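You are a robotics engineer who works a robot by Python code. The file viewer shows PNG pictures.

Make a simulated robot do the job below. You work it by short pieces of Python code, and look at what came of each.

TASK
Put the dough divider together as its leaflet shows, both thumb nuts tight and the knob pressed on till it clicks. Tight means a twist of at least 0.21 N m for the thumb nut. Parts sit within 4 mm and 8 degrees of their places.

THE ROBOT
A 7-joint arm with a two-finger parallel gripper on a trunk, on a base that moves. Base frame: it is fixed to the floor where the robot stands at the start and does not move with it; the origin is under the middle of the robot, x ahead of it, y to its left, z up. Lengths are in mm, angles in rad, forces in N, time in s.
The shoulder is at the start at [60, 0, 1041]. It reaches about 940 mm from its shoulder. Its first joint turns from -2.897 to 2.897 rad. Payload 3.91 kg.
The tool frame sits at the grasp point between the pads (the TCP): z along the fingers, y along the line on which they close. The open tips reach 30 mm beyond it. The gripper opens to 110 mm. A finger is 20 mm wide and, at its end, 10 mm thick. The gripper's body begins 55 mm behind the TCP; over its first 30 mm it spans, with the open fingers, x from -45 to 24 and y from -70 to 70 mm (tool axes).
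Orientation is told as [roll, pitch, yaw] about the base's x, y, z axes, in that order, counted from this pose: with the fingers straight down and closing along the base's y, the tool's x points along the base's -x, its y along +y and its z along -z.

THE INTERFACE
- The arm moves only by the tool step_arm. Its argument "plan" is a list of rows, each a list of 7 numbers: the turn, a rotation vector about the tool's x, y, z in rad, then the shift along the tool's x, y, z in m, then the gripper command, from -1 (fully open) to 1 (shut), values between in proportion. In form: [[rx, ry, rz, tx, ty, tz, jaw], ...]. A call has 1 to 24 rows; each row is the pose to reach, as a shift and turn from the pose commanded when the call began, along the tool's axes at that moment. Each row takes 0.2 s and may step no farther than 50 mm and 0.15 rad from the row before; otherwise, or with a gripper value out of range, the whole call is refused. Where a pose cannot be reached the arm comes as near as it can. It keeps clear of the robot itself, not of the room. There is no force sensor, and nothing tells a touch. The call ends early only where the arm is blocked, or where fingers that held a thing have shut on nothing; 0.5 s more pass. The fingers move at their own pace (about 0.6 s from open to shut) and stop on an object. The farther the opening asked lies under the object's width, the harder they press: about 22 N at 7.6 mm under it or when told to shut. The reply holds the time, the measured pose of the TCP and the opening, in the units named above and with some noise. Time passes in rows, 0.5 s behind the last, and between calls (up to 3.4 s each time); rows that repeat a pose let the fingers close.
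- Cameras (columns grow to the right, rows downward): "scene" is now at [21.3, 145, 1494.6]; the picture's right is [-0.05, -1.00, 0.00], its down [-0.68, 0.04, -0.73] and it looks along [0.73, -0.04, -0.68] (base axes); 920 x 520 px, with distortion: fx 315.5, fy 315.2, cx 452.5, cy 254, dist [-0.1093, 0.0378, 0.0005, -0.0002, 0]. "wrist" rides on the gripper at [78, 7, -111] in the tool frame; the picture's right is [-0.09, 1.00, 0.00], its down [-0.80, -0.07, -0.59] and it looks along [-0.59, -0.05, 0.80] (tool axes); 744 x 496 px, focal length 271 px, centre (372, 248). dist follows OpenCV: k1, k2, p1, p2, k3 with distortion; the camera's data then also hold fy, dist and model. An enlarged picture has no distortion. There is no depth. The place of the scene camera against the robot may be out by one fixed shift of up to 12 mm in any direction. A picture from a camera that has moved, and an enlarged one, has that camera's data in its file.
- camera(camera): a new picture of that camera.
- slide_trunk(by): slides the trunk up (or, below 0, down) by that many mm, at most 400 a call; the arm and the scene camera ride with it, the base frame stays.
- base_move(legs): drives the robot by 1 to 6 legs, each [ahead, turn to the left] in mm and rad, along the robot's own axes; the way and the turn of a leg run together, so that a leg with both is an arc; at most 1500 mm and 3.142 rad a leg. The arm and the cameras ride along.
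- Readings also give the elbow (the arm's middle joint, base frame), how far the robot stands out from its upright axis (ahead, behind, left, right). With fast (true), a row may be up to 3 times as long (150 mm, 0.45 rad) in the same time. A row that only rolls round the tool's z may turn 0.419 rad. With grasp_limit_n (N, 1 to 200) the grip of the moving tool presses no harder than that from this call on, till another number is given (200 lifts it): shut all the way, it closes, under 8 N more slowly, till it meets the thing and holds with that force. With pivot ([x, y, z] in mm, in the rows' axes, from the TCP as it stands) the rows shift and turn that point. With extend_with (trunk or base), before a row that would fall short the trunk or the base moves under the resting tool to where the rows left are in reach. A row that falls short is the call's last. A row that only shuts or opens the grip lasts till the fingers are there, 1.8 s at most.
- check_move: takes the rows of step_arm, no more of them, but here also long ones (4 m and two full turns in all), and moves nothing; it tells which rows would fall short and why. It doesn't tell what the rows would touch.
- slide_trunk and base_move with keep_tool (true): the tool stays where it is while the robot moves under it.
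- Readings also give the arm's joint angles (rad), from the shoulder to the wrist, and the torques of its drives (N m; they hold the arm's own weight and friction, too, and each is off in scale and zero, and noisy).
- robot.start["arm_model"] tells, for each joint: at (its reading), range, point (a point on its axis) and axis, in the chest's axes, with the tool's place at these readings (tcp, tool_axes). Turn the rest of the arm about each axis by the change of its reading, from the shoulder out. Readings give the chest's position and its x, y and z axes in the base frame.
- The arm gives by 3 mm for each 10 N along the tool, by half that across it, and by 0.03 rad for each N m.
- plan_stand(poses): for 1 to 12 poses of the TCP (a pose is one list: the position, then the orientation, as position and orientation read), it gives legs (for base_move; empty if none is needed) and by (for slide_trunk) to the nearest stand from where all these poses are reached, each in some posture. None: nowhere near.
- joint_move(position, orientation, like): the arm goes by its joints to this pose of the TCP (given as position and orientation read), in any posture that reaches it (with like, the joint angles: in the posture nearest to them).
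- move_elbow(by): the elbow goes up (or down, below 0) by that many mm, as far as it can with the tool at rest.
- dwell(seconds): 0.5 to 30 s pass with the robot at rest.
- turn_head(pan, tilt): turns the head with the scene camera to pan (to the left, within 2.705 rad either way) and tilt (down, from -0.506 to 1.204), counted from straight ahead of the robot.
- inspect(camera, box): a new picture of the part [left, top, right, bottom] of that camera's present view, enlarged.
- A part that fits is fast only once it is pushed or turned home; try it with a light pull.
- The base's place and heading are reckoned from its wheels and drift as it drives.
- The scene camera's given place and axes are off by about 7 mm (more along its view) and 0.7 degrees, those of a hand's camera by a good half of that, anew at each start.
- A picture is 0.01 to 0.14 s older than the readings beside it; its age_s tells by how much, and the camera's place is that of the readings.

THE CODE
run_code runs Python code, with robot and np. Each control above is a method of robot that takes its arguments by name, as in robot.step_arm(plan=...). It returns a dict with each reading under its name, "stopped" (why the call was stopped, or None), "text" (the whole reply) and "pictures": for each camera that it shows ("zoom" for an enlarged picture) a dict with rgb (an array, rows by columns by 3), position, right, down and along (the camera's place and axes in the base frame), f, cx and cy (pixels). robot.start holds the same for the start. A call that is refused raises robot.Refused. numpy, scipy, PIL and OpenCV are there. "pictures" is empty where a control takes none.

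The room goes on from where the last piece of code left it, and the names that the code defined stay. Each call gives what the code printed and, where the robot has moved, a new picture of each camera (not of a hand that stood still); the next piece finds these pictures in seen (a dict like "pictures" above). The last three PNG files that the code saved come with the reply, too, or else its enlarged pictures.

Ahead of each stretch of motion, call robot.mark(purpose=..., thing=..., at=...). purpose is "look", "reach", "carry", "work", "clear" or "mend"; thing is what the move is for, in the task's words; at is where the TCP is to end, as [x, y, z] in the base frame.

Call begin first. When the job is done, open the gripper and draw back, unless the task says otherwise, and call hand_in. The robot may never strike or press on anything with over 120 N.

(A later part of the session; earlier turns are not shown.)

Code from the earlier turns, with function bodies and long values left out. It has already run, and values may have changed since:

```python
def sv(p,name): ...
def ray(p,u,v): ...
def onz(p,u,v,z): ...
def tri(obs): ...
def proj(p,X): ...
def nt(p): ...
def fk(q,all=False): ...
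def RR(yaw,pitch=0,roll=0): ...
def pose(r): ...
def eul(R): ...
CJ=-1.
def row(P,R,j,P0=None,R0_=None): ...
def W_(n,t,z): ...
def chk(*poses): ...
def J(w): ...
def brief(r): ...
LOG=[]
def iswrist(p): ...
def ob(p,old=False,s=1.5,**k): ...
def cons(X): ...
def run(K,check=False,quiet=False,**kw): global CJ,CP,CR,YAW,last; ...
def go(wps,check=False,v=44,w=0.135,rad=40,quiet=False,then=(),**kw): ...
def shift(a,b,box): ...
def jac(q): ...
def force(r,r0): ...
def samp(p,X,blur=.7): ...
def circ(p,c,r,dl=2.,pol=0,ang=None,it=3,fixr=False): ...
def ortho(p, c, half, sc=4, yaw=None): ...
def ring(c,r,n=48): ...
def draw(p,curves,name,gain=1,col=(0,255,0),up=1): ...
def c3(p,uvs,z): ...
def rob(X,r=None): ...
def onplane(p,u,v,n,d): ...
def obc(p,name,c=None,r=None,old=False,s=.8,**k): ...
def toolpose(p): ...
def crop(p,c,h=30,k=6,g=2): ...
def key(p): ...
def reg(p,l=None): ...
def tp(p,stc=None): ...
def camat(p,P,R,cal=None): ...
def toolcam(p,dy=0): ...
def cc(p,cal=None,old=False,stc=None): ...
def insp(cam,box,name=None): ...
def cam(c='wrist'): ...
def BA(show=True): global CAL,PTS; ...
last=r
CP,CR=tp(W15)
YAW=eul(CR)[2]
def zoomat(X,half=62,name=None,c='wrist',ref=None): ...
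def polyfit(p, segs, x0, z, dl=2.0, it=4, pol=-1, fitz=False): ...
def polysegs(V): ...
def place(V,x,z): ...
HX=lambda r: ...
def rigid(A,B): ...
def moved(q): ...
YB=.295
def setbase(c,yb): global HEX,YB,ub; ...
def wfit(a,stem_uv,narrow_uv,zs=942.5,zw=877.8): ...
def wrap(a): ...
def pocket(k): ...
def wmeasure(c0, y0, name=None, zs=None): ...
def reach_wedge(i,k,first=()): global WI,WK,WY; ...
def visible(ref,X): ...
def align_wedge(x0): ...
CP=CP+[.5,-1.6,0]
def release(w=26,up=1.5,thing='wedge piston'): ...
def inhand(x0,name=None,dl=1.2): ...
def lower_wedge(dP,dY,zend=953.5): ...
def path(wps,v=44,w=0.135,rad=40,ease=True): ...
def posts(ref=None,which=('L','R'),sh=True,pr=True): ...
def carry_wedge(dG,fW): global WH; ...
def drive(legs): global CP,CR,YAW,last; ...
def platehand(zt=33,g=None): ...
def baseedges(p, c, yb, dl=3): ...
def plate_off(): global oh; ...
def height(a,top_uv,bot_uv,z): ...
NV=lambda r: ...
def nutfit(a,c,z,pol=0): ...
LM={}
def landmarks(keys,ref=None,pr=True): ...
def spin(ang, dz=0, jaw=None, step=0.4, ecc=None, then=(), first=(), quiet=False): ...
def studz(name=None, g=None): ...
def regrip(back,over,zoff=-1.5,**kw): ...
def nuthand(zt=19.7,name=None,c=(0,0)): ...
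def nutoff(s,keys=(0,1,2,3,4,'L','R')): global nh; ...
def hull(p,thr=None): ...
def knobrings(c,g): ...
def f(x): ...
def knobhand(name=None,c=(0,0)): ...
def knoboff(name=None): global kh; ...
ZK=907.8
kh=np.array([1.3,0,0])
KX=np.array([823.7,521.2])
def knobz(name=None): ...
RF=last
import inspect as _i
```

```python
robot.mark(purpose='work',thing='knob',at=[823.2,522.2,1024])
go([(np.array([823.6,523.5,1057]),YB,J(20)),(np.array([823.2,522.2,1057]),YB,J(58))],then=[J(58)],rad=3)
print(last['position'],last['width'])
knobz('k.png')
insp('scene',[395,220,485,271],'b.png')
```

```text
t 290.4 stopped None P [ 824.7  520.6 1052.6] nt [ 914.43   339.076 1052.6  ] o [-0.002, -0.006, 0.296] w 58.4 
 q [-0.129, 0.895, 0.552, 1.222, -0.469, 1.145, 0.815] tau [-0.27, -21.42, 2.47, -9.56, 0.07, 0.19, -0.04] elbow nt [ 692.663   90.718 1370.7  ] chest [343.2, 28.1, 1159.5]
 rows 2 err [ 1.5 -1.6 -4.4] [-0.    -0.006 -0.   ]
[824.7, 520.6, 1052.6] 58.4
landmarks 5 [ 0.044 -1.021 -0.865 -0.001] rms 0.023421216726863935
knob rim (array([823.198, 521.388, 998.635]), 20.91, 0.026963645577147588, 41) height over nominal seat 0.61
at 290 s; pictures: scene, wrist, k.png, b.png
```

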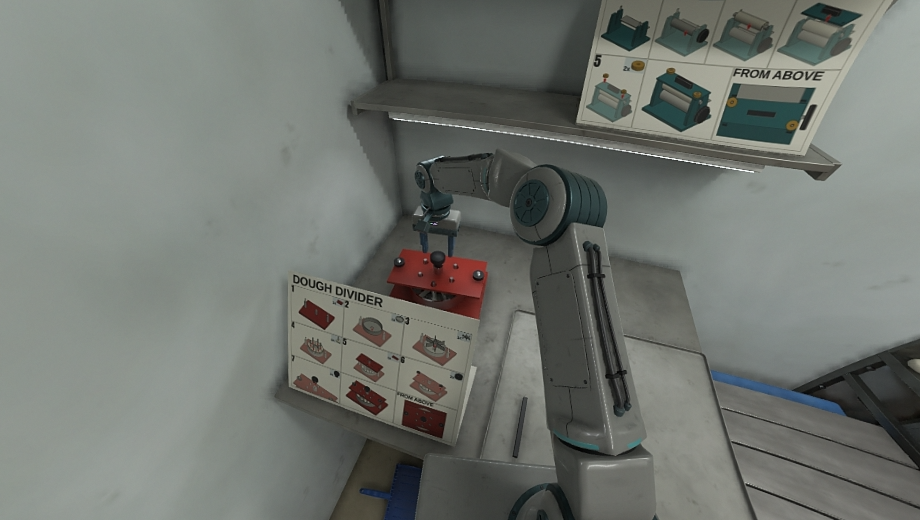

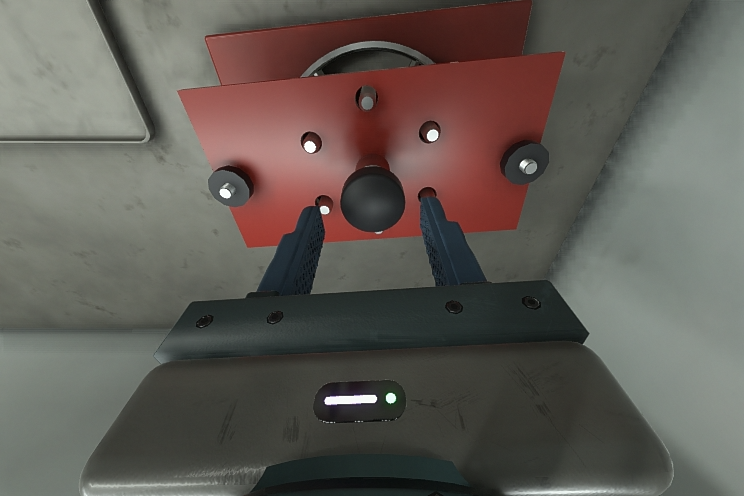

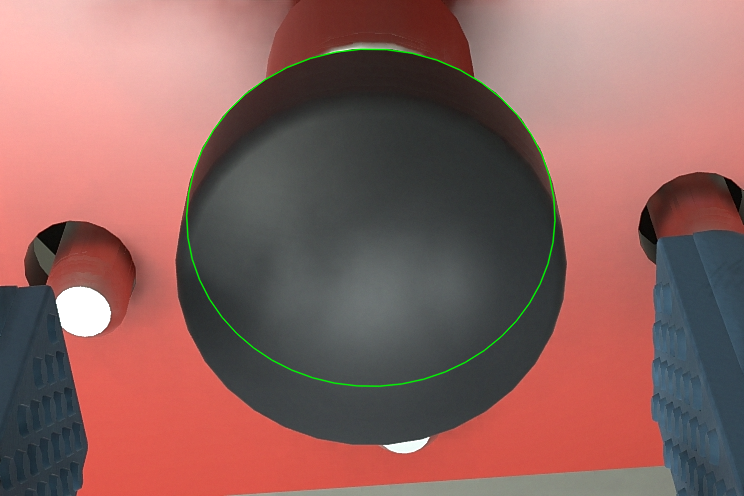

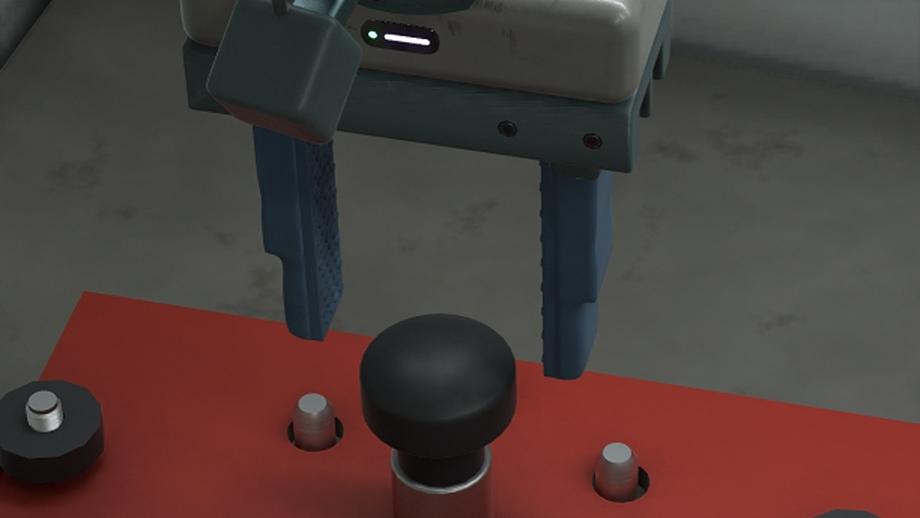

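```python
print(tp(cam()))
print(ZK, kh, KX)
```

```text
(array([ 824.189,  520.484, 1052.619]), array([[-0.956, -0.292,  0.006],
       [-0.292,  0.956, -0.   ],
       [-0.005, -0.002, -1.   ]]))
907.8 [ 1.151 -0.016 16.3  ] [823.7 521.2]
at 290 s; pictures: none, as the robot has not moved
```

```python
CP,CR=tp(cam()); CP=CP.copy()
robot.mark(purpose='work',thing='knob',at=[823.2,521.4,1024])
go([(np.array([823.2,521.4,1024]),YB,J(54))])
RF=last
go([(CP.copy(),YB,1.0)],then=[1.0])
print(force(last,RF)); RG=last
insp('scene',[395,220,485,271],'b.png')
```

```text
t 291.2 stopped None P [ 823.1  522.5 1025.5] nt [ 913.257  341.265 1025.5  ] o [-0.001, 0.001, 0.295] w 54.3 
 q [-0.138, 0.93, 0.534, 1.237, -0.476, 1.101, 0.824] tau [0.27, -22.28, 2.52, -8.9, 0.01, 0.06, -0.02] elbow nt [ 697.917   92.369 1362.   ] chest [343.3, 28.3, 1159.6]
 rows 1 err [-0.1  1.1  1.5] [-0.001  0.001 -0.001]
t 292.2 stopped None P [ 821.8  521.7 1025.6] nt [ 911.82   340.751 1025.6  ] o [-0.003, 0.001, 0.295] w 40.2 
 q [-0.138, 0.929, 0.534, 1.237, -0.476, 1.101, 0.822] tau [-0.15, -21.99, 2.78, -9.48, 0.11, -0.21, -0.02] elbow nt [ 699.509   92.646 1359.9  ] chest [343.2, 28.0, 1159.6]
 rows 2 err [-1.4  0.3  1.6] [-0.003  0.    -0.001]
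[ 0.97   2.027 -0.766]
at 292 s; pictures: scene, wrist, b.png
```

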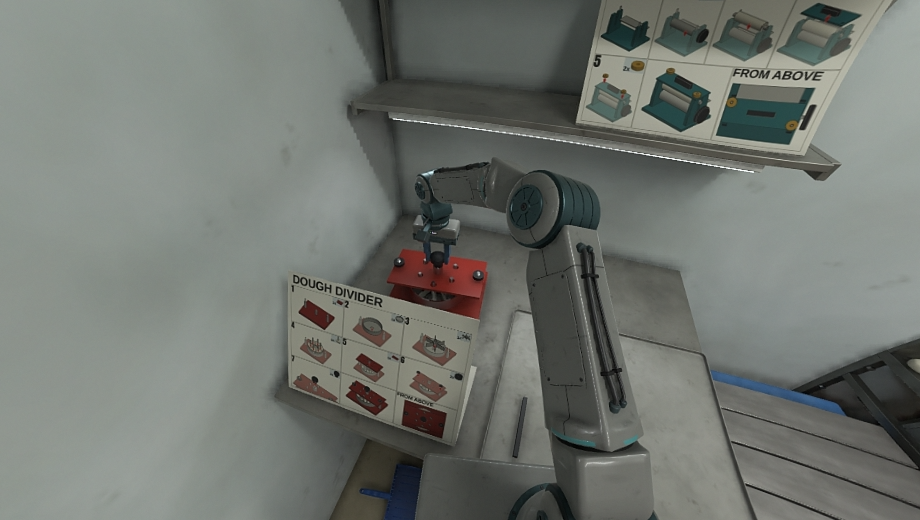

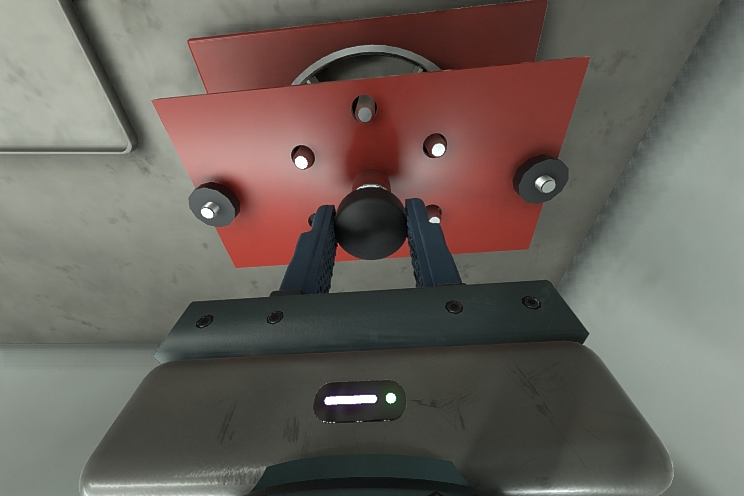

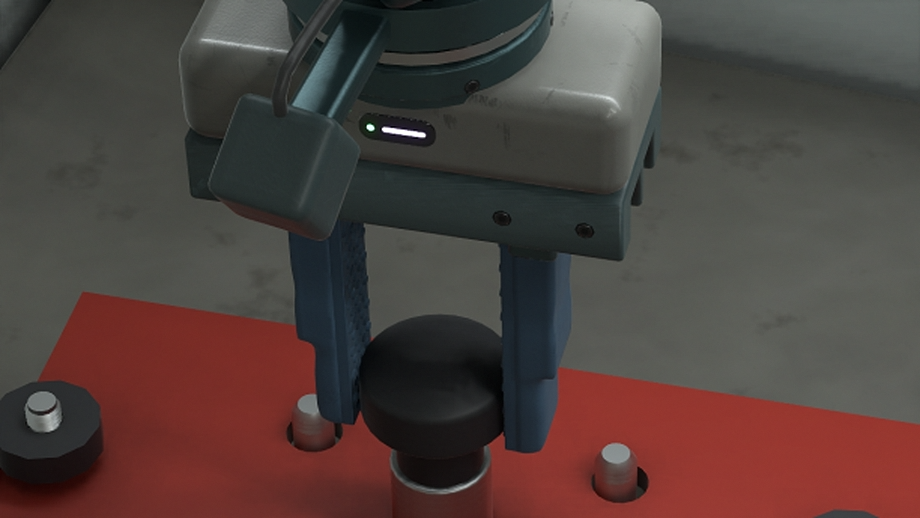

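```python
robot.mark(purpose='work',thing='knob',at=[823.2,521.4,1030])
go([(np.array([823.2,521.4,1030]),YB,1.0)],then=[1.0])
print(force(last,RF),force(last,RG))
knobz('k.png')
insp('scene',[395,220,485,271],'b.png')
```

```text
t 293.6 stopped None P [ 824.3  522.3 1030.2] nt [ 914.39   340.822 1030.2  ] o [-0.003, 0.0, 0.296] w 40.2 
 q [-0.136, 0.922, 0.536, 1.234, -0.471, 1.112, 0.819] tau [0.68, -22.33, 2.49, -9.02, -0.03, 0.0, -0.05] elbow nt [ 698.776   90.143 1362.6  ] chest [343.1, 28.2, 1159.6]
 rows 2 err [1.1 0.9 0.2] [-0.003 -0.001  0.   ]
[ 0.465 -0.116  0.057] [-0.507 -2.145  0.806]
landmarks 5 [ 0.291 -0.687  0.236 -0.001] rms 0.017558987010787636
knob rim (array([823.035, 522.233, 999.736]), 20.91, 0.25286753513860205, 35) height over nominal seat -0.00
at 294 s; pictures: scene, wrist, k.png, b.png
```

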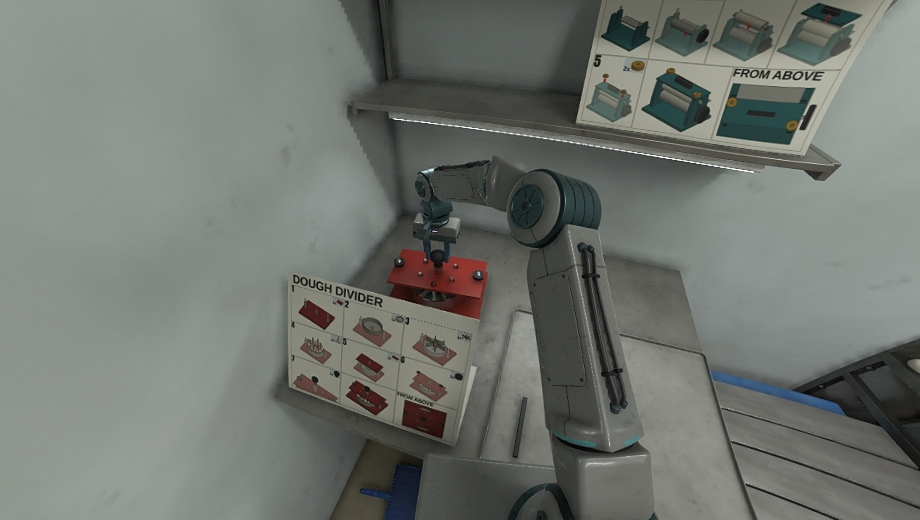

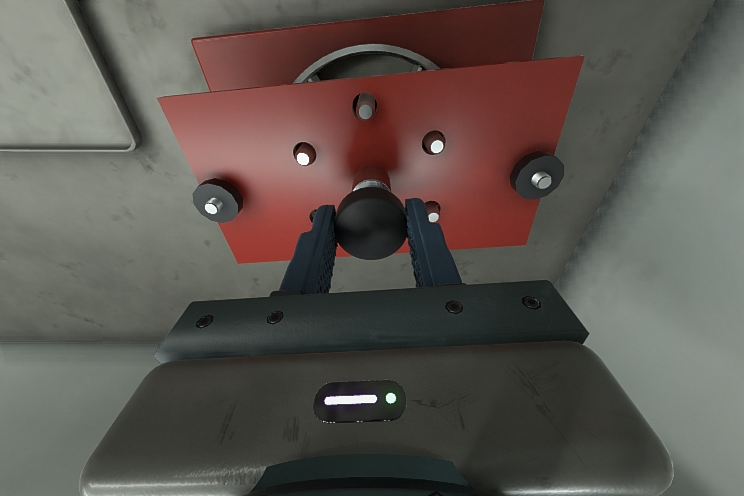

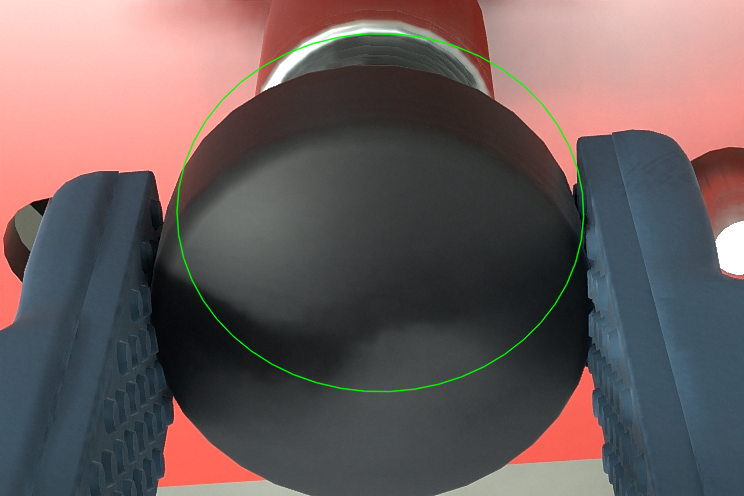

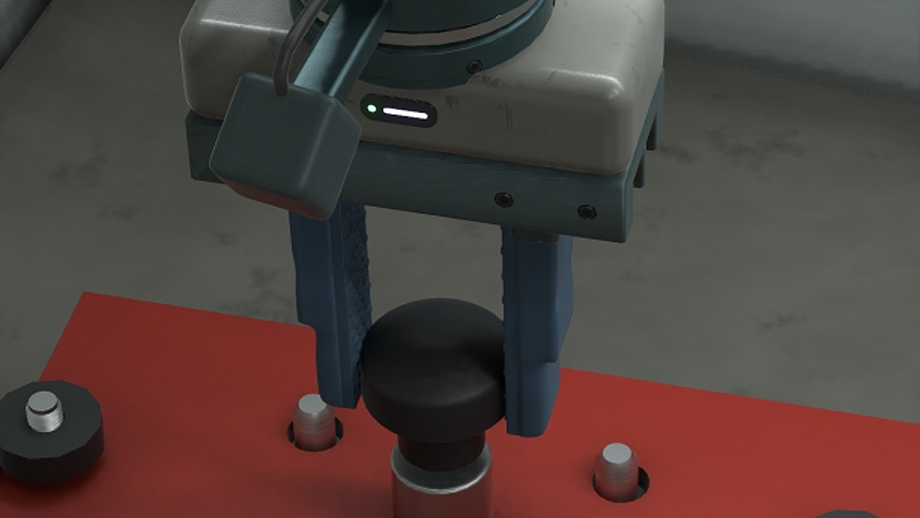

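```python
insp('scene',[285,355,345,405],'a.png')
insp('scene',[335,365,400,425],'b.png')
insp('scene',[285,270,485,445],'c.png')
for r in LOG[-22:]:
    print(r['time_s'],r['position'],r['width'],np.round(force(r,RF),1),r['stopped'])
```

```text
258.1 [788.3, 632.9, 988.0] 29.3 [1.  1.7 2.5] None
258.9 [789.7, 633.8, 988.5] 30.1 [-0.5 -0.7  2.5] None
259.7 [788.2, 633.9, 989.5] 46.0 [2.1 0.7 3.1] None
264.7 [676.7, -104.7, 937.2] 59.0 [ -4.7   1.6 -26.9] None
267.1 [682.6, -103.2, 909.8] 40.1 [ -7.7   1.9 -22.4] None
271.8 [824.3, 523.5, 1044.0] 40.1 [ 1.4  2.  -1.5] None
273.1 [821.6, 522.4, 1040.0] 40.1 [0.5 0.5 0.1] None
275.0 [825.0, 522.6, 1025.7] 40.1 [-2.4 -0.6 -3.2] None
276.6 [824.6, 522.6, 1022.8] 40.3 [ -3.9  -1.6 -21.4] None
278.4 [823.7, 522.2, 1026.9] 40.3 [ 0.1  1.2 -1.1] None
279.7 [823.4, 522.6, 1048.7] 40.3 [ 0.4  0.6 -0.6] None
281.2 [824.4, 522.9, 1036.8] 40.3 [ 1.4  2.1 -1.5] None
283.4 [825.4, 523.2, 1022.3] 40.3 [-0.7  1.8 -5.9] None
284.1 [824.3, 523.4, 1021.6] 56.4 [ 0.4  0.6 -0.2] None
285.3 [821.8, 523.7, 1057.6] 56.4 [ 1.2  1.9 -1.1] None
286.1 [822.0, 524.1, 1057.3] 0.0 [ 0.6  1.  -0.9] None
288.2 [821.3, 521.7, 1048.9] 0.0 [ -7.2  -3.5 -41.9] None
289.6 [824.3, 527.1, 1049.0] 0.0 [-4.6 -4.5 -6.7] stopped in row 5: the arm was blocked; the commanded pose is now the measured one
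290.4 [824.7, 520.6, 1052.6] 58.4 [ 1.1  2.  -1.4] None
291.2 [823.1, 522.5, 1025.5] 54.3 [0. 0. 0.] None
292.2 [821.8, 521.7, 1025.6] 40.2 [ 1.   2.  -0.8] None
293.6 [824.3, 522.3, 1030.2] 40.2 [ 0.5 -0.1  0.1] None
at 294 s; pictures: a.png, b.png, c.png
```

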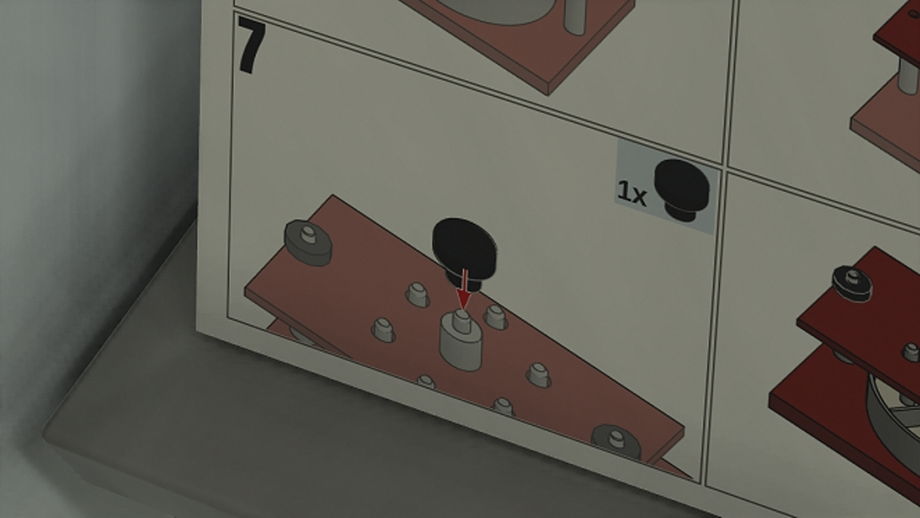

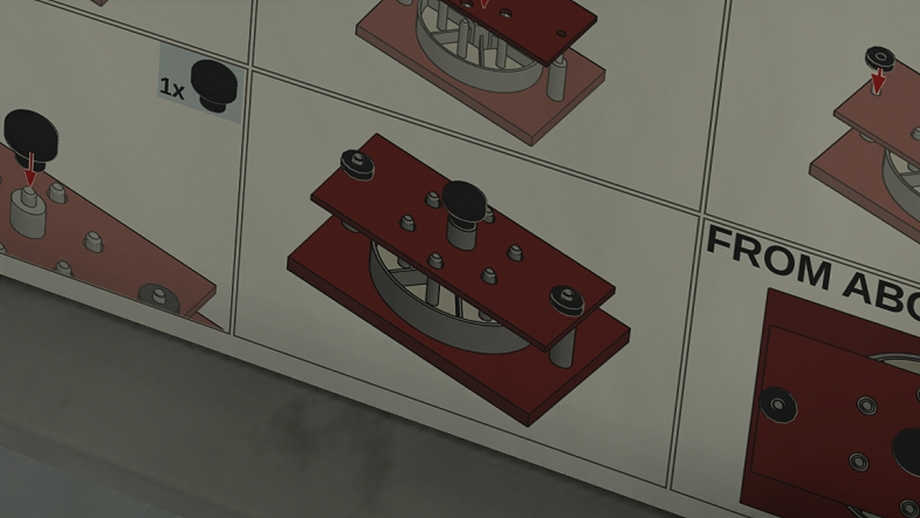

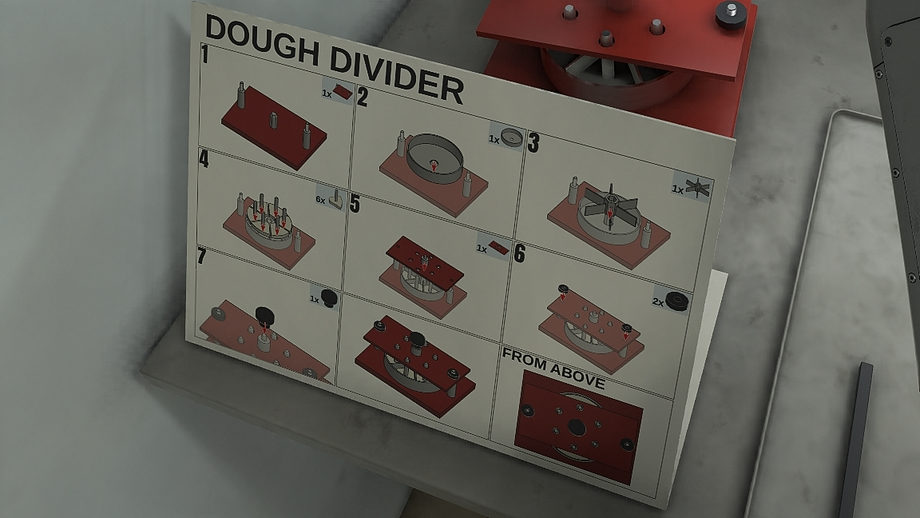

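```python
from PIL import Image
s=robot.start['pictures']['scene']['rgb']
Image.fromarray(np.array(s).astype('uint8')).resize((1840,1040),Image.LANCZOS).save('a.png')
insp('scene',[420,248,456,278],'b.png')
insp('wrist',[330,150,414,206],'c.png')
print(robot.start['text'][:3000])
```

```text
time_s: 0.0
position: [400.0, 101.1, 1145.0]
orientation: [0.001, 0.0, 0.0]
width: 109.9
joint angles: [-0.162, -0.075, 0.12, 1.962, 0.009, 1.253, 0.279]
joint torques: [0.1, -7.55, -0.29, -10.71, 0.01, 0.07, -0.01]
elbow: [66.0, 5.4, 1423.6]
trunk travel left (down, up): [-486.0, 124.0]
robot x, y, heading: [0.5, 0.4, 0.0]
stands out: [447.0, 250.0, 258.0, 258.0]
chest position: [-0.8, 0.3, 1041.8]
chest axes: [[1.0, 0.0, 0.0], [0.0, 1.0, -0.0001], [0.0, 0.0001, 1.0]]
head pan, tilt: [-0.052, 0.745]
at 294 s; pictures: a.png, b.png, c.png
```

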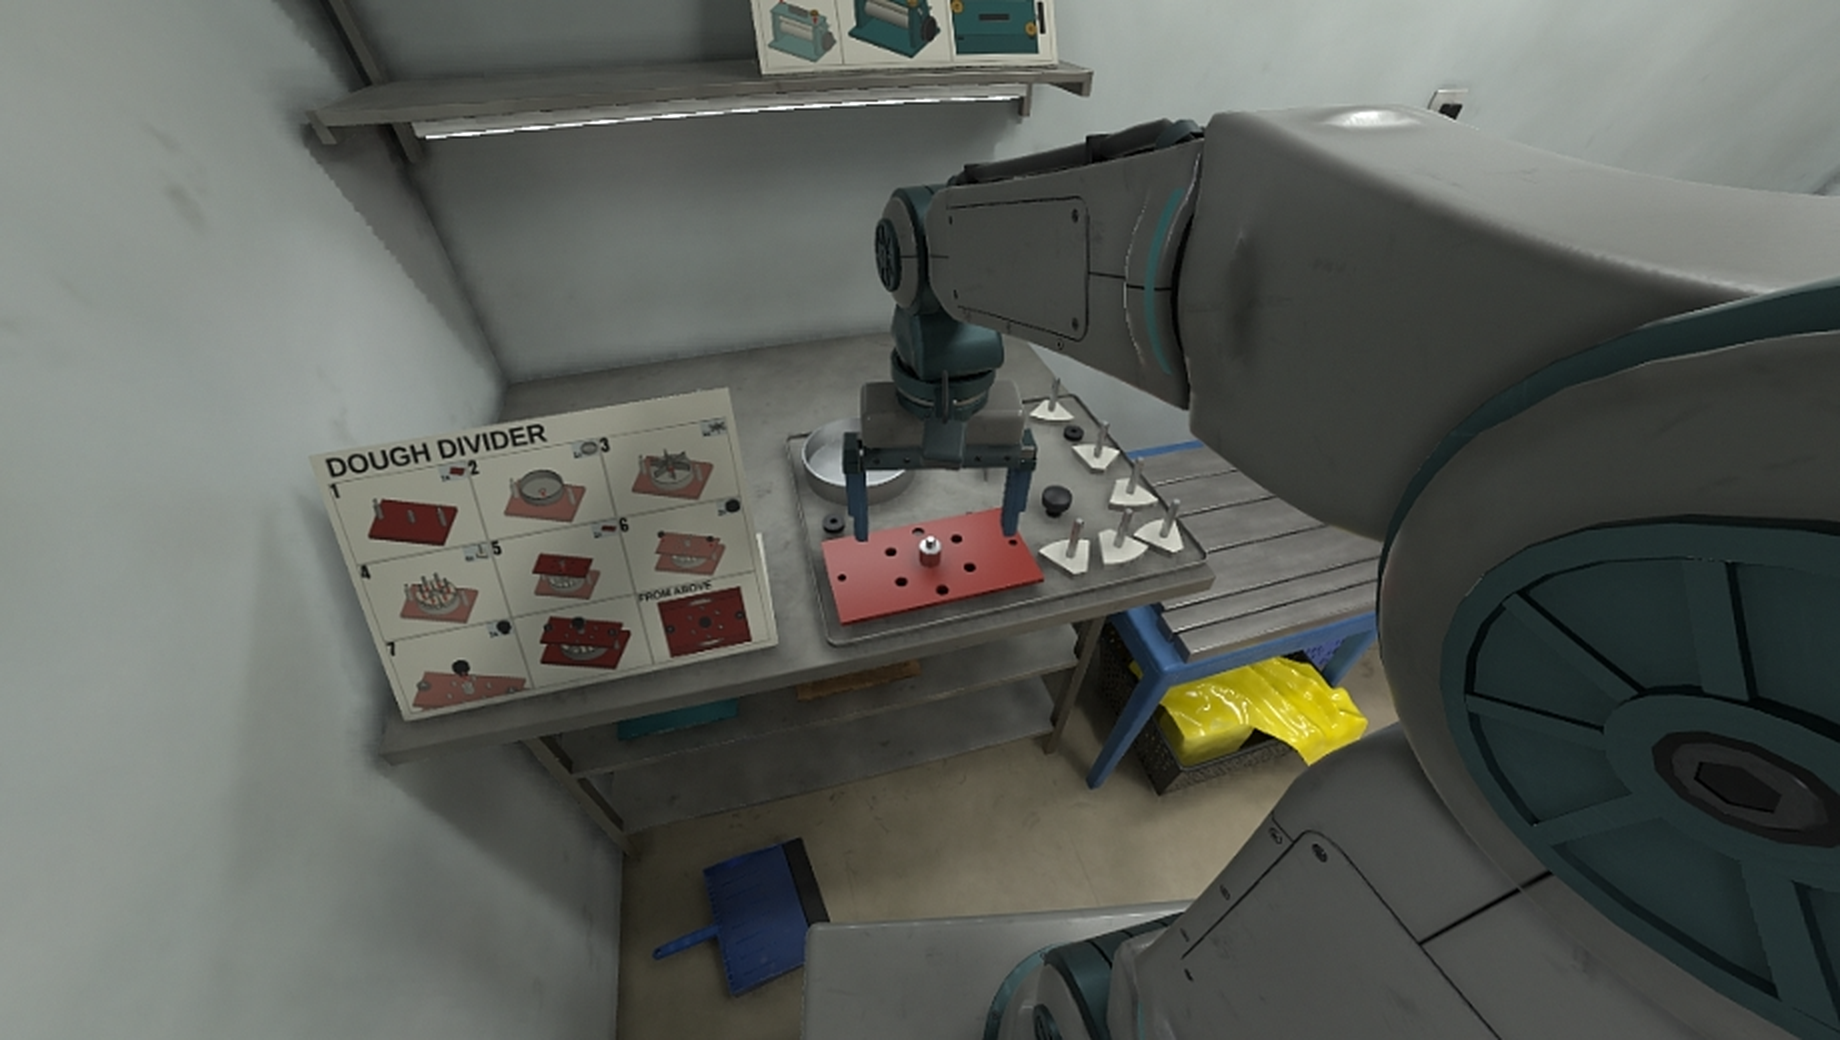

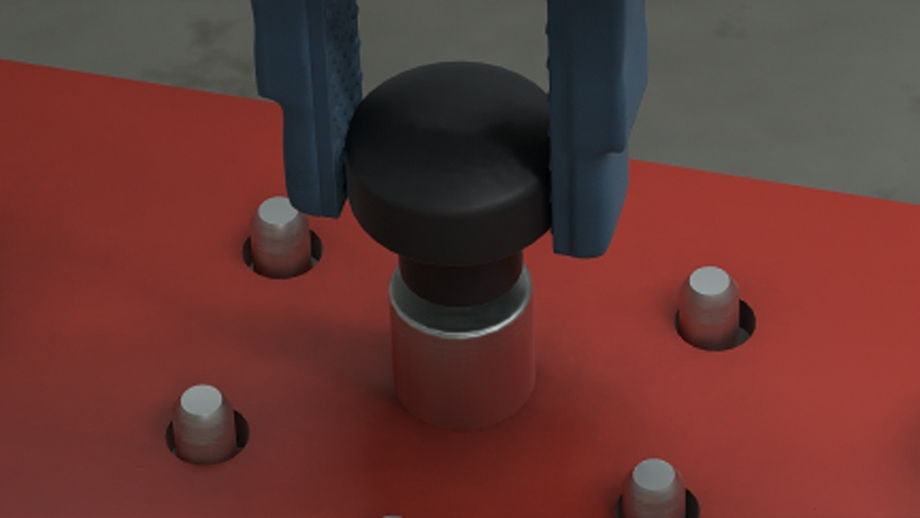

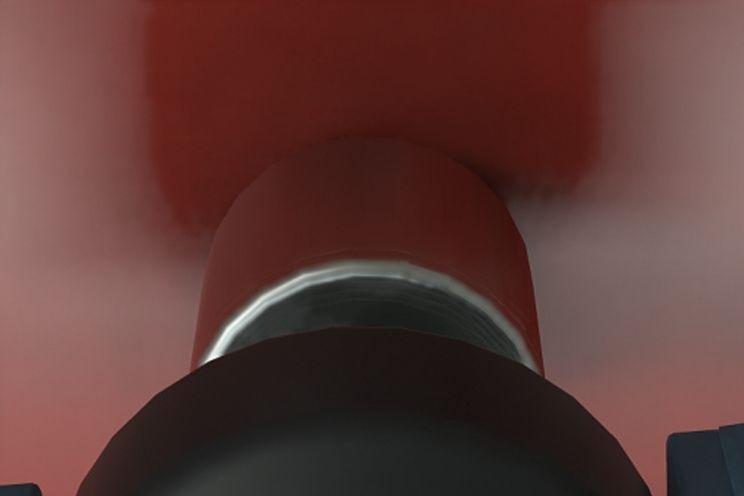

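```python
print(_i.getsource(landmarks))
robot.mark(purpose='mend',thing='knob',at=[823.2,521.4,1072])
go([(np.array([823.2,521.4,1072]),YB,1.0)],v=14)
RF=last
ZK=910.5;kh=np.array([0.,0,0])
print(knoboff('a.png'))
insp('scene',[420,243,456,273],'b.png')
insp('wrist',[340,130,404,186],'c.png')
```

```text
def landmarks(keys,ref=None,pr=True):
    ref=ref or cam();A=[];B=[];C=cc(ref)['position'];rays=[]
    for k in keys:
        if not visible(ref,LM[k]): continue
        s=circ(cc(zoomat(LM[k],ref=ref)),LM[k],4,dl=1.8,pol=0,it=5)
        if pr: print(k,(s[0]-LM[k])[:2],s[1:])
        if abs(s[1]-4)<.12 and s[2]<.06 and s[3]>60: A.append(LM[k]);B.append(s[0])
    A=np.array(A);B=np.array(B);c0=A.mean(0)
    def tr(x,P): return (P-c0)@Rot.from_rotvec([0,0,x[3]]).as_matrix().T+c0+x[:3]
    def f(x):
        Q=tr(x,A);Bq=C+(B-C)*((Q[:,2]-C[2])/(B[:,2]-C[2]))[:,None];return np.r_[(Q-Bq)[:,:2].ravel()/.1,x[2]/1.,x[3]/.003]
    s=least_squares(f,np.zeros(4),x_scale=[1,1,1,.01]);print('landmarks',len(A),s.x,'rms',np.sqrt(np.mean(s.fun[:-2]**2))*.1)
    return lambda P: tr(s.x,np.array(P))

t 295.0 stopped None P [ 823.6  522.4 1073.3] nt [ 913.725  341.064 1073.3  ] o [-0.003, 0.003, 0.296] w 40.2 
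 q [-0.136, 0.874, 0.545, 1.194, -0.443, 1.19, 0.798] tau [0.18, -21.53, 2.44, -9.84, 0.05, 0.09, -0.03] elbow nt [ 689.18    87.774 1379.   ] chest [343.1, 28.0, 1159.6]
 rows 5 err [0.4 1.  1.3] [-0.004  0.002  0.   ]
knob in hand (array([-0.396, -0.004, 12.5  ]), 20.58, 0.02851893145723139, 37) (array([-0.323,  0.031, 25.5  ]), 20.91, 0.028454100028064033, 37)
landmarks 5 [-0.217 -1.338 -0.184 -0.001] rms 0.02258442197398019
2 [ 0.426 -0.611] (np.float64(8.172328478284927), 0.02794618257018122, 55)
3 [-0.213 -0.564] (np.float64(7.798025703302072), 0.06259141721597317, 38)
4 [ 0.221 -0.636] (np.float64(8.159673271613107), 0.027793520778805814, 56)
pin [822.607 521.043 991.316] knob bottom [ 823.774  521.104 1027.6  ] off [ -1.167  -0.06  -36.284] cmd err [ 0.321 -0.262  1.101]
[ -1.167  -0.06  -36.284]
at 295 s; pictures: scene, wrist, a.png, b.png, c.png
```

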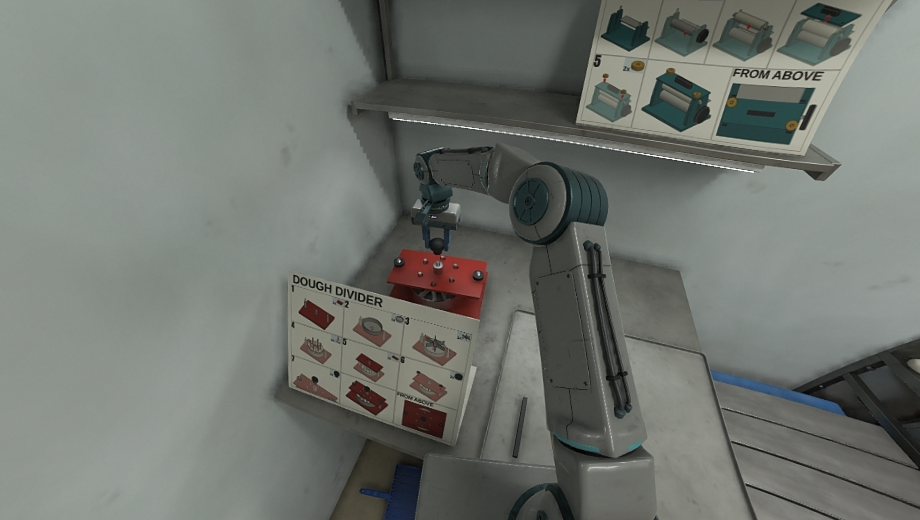

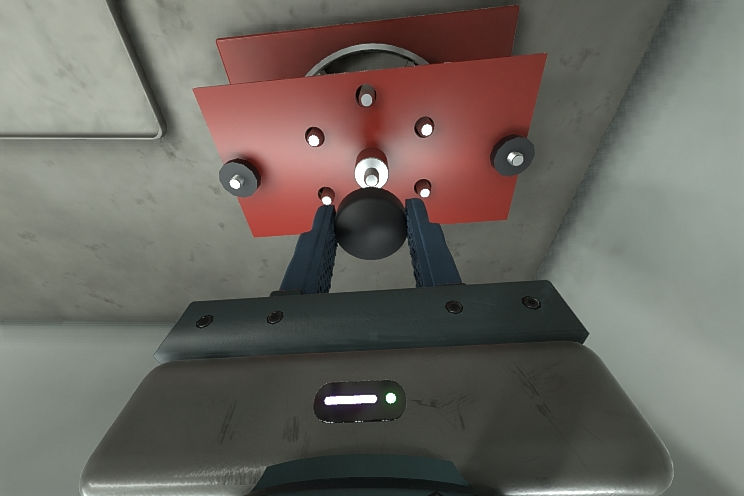

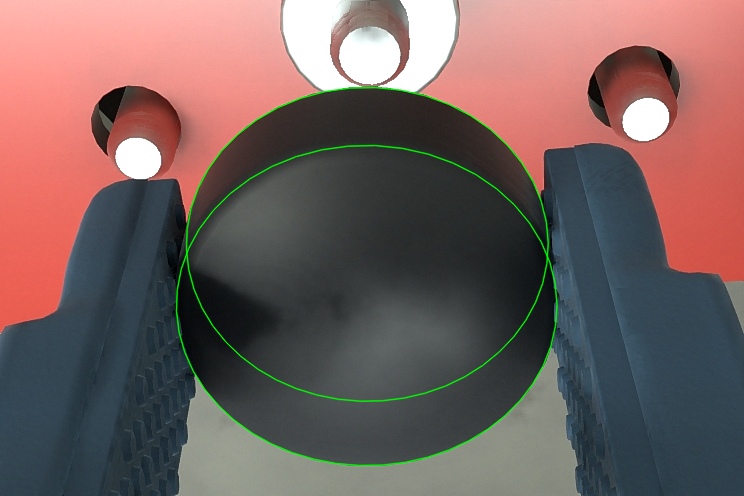

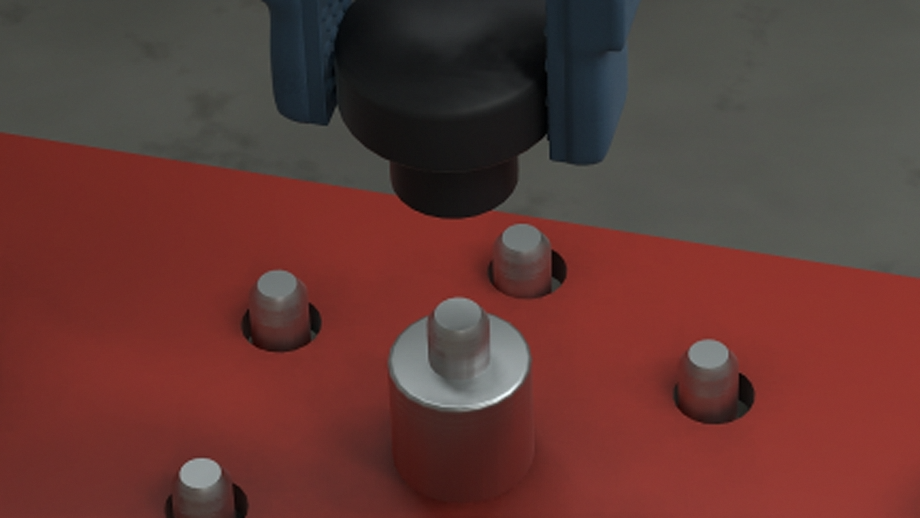

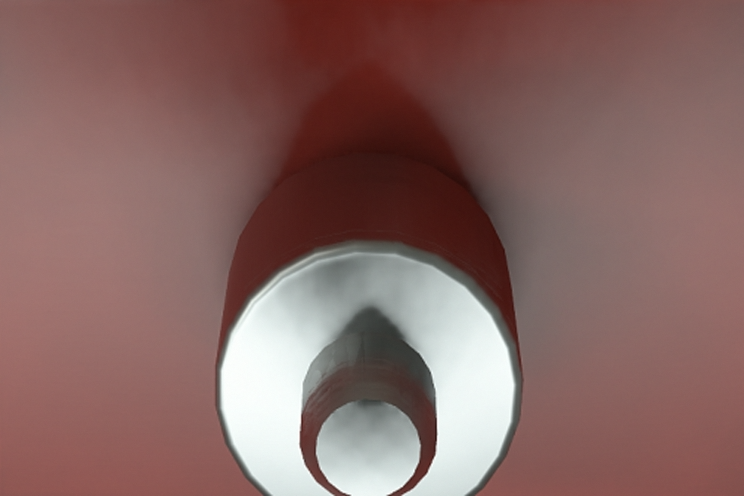

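```python
ref=cam()
p=np.array([822.6,521.0,991.3]);a=cc(zoomat(p,40,ref=ref))
s1=circ(a,p,4.2,dl=1.0,pol=0,it=5);print(s1)
p2=np.array([822.6,521.0,979.3]);s2=circ(a,p2,12.2,dl=1.0,pol=0,it=5,ang=np.degrees(YB)+np.arange(70,291,4));print(s2)
draw(a,[ring(s1[0],s1[1]),ring(s2[0],s2[1])],'a.png',1.5)
trf=landmarks([0,1,2,3,4,'L','R'],ref,pr=False);c=trf(np.r_[(LM['L']+LM['R'])[:2]/2,979.5]);print(c, s1[0]-c, s2[0]-c)
```

```text
(array([822.748, 521.042, 991.3  ]), np.float64(4.495921271152099), 0.0025817972797899102, 83)
(array([822.877, 520.903, 979.3  ]), np.float64(13.244619539039293), 0.08092278295286093, 56)
landmarks 5 [-0.217 -1.338 -0.184 -0.001] rms 0.022718869743042106
[822.387 521.655 979.316] [ 0.361 -0.613 11.984] [ 0.49  -0.752 -0.016]
at 295 s; pictures: a.png
```

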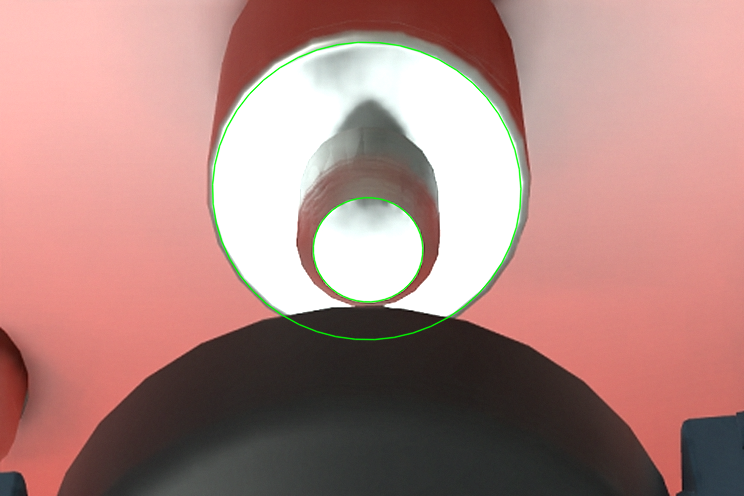

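```python
import io,contextlib
def kstate():
    with contextlib.redirect_stdout(io.StringIO()):
        z=insp('wrist',[300,170,444,266]);a=toolcam(z)
        k1=circ(a,[kh[0],kh[1],ZK-898],20.58,dl=2,pol=0,ang=np.arange(125,236,3),it=4,fixr=True);k2=circ(a,[kh[0],kh[1],ZK-885],20.91,dl=2,pol=0,ang=np.arange(-55,56,3),it=4,fixr=True)
        ref=cam();trf=landmarks([0,1,2,3,4,'L','R'],ref,pr=False)
    P_,R_=tp(ref);kb=P_+R_@np.r_[kh[:2],ZK-865]
    c=trf(np.r_[(LM['L']+LM['R'])[:2]/2+[.35,-.62],979.5])
    print('cmd',CP,'tcp',P_,'knob-seat',np.round(kb-c,2),'in hand',np.round(k1[0][:2],2),np.round(k2[0][:2],2),'F',np.round(force(last,RF),1),'w',last['width'])
    return kb-c
kstate()
robot.mark(purpose='mend',thing='knob',at=[822.2,521.4,1024])
go([(np.array([822.2,521.35,1038]),YB,1.0)],v=16)
kstate()
```

```text
cmd [ 823.2  521.4 1072. ] tcp [ 823.521  521.138 1073.101] knob-seat [ 1.04  0.07 48.28] in hand [-0.4 -0. ] [-0.32  0.03] F [0. 0. 0.] w 40.2
t 296.1 stopped None P [ 822.4  521.9 1038.7] nt [ 912.448  340.822 1038.7  ] o [-0.003, 0.003, 0.296] w 40.2 
 q [-0.126, 0.915, 0.559, 1.234, -0.485, 1.126, 0.827] tau [0.35, -22.23, 2.68, -9.24, 0.08, 0.16, -0.05] elbow nt [ 698.56    90.087 1366.7  ] chest [342.6, 26.8, 1159.7]
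 rows 4 err [0.2  0.55 0.7 ] [-0.004  0.002  0.   ]
cmd [ 822.2   521.35 1038.  ] tcp [ 821.838  520.781 1039.293] knob-seat [-0.79 -0.7  14.51] in hand [-0.4 -0. ] [-0.33  0.02] F [-1.5 -1.7  1.4] w 40.2
at 296 s; pictures: scene, wrist, 783_zoom.png, 784_zoom.png, 785_zoom.png
```

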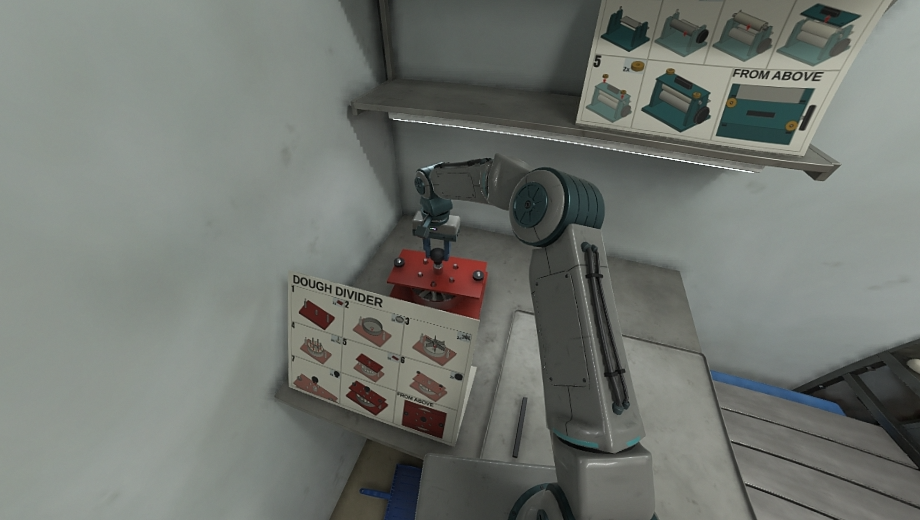

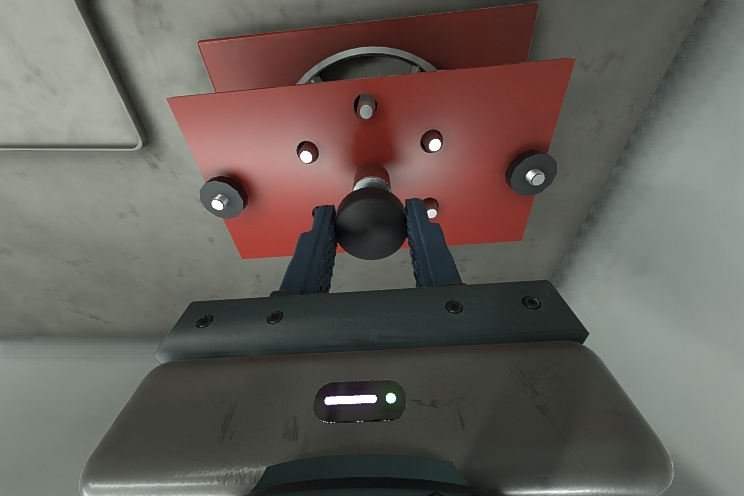

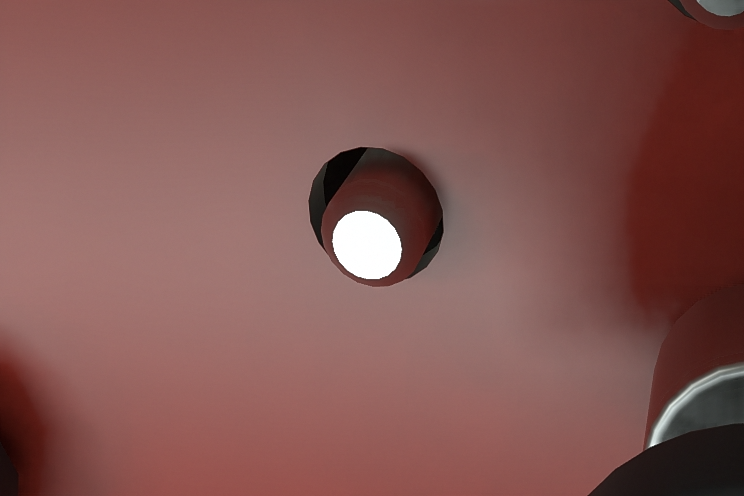

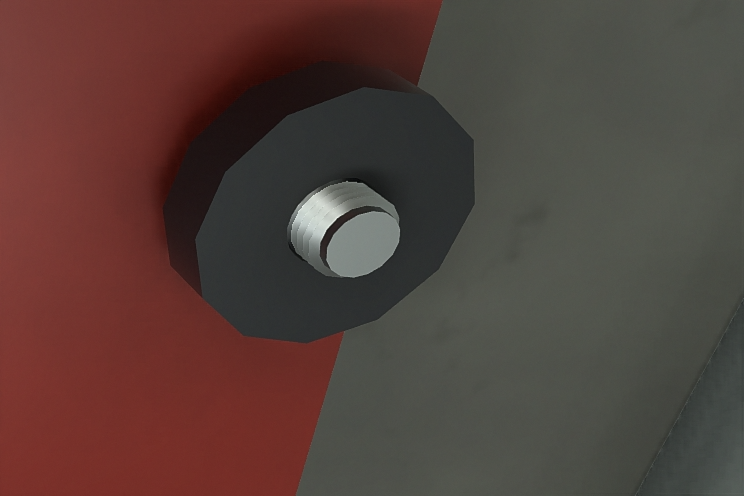

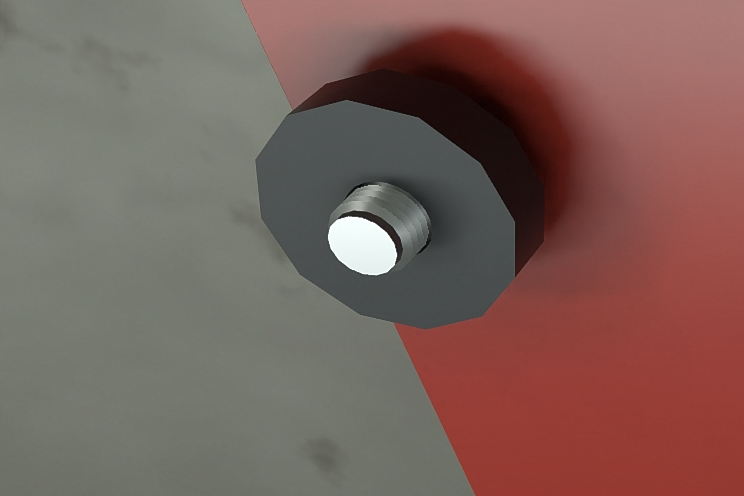

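```python
RF=last
XY=np.array([822.85,521.9])
for z in (1032,1028.5,1026.5,1025):
    go([(np.r_[XY,z],YB,1.0)],v=3,quiet=True)
    o=kstate()
insp('scene',[420,243,456,273],'b.png')
```

```text
cmd [ 822.85  521.9  1032.  ] tcp [ 822.749  522.105 1032.64 ] knob-seat [0.33 0.12 8.14] in hand [-0.39 -0.  ] [-0.33  0.02] F [ 1.   1.4 -0.5] w 40.2
cmd [ 822.85  521.9  1028.5 ] tcp [ 822.244  521.554 1029.335] knob-seat [-0.18 -0.07  4.32] in hand [-0.39 -0.01] [-0.35  0.03] F [ 0.4  1.3 -1.2] w 40.2
cmd [ 822.85  521.9  1026.5 ] tcp [ 822.6   522.   1026.54] knob-seat [0.14 0.31 2.14] in hand [-0.39  0.  ] [-0.33  0.02] F [ 0.4  1.2 -0.8] w 40.2
cmd [ 822.85  521.9  1025.  ] tcp [ 822.55   521.71  1026.905] knob-seat [ 0.34 -0.01  1.75] in hand [-0.39  0.  ] [-0.34  0.03] F [-0.5 -1.  -1.6] w 40.2
at 299 s; pictures: scene, wrist, b.png
```

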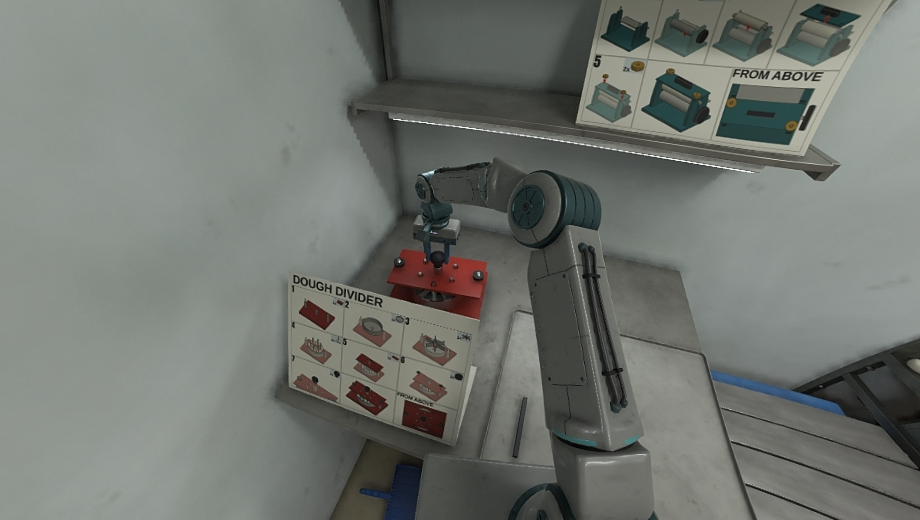

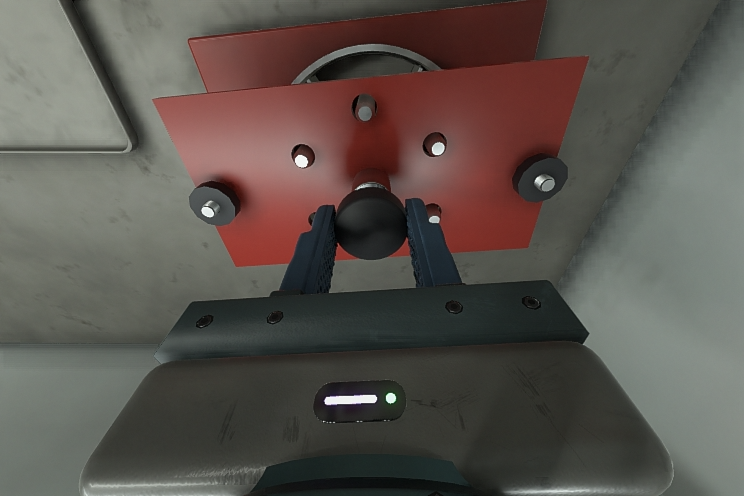

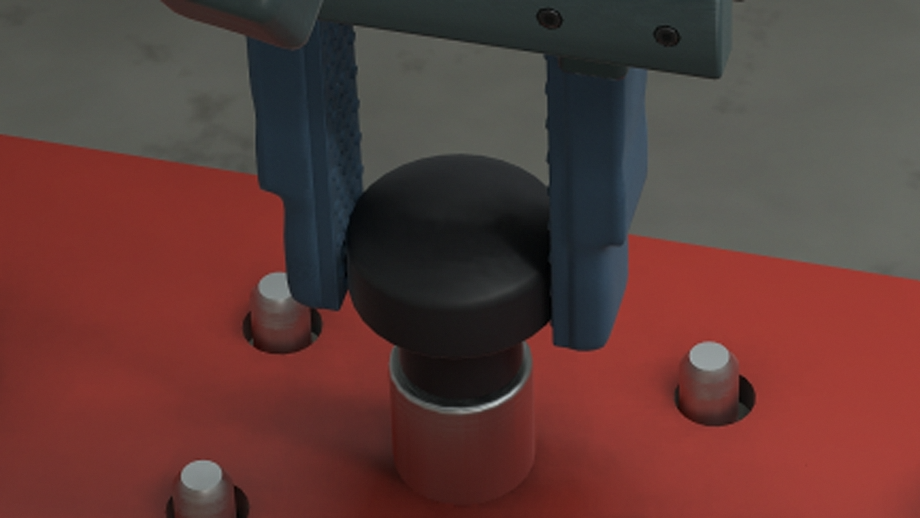

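```python
robot.mark(purpose='work',thing='knob',at=[822.8,521.9,1024.5])
for z in (1023.5,1022,1020.5,1019):
    go([(np.r_[XY,z],YB,1.0)],v=3,quiet=True)
    o=kstate()
insp('scene',[420,243,456,273],'b.png')
```

```text
cmd [ 822.85  521.9  1023.5 ] tcp [ 821.916  521.535 1026.713] knob-seat [ 0.39 -0.09  1.56] in hand [-0.39  0.01] [-0.34  0.03] F [-0.2  0.4 -4.5] w 40.2
cmd [ 822.85  521.9  1022.  ] tcp [ 822.161  521.658 1024.573] knob-seat [-0.04 -0.07  0.68] in hand [-0.39  0.01] [-0.34  0.02] F [-2.8 -1.7 -7.1] w 40.2
cmd [ 822.85  521.9  1020.5 ] tcp [ 822.139  521.665 1024.585] knob-seat [-0.01 -0.08  0.68] in hand [-0.39  0.01] [-0.35  0.02] F [-3.8 -2.4 -8.5] w 40.2
cmd [ 822.85  521.9  1019.  ] tcp [ 822.622  521.834 1025.146] knob-seat [ 0.02 -0.07  0.68] in hand [-0.39  0.01] [-0.37  0.03] F [ -4.   -2.4 -12. ] w 40.2
at 301 s; pictures: scene, wrist, b.png
```

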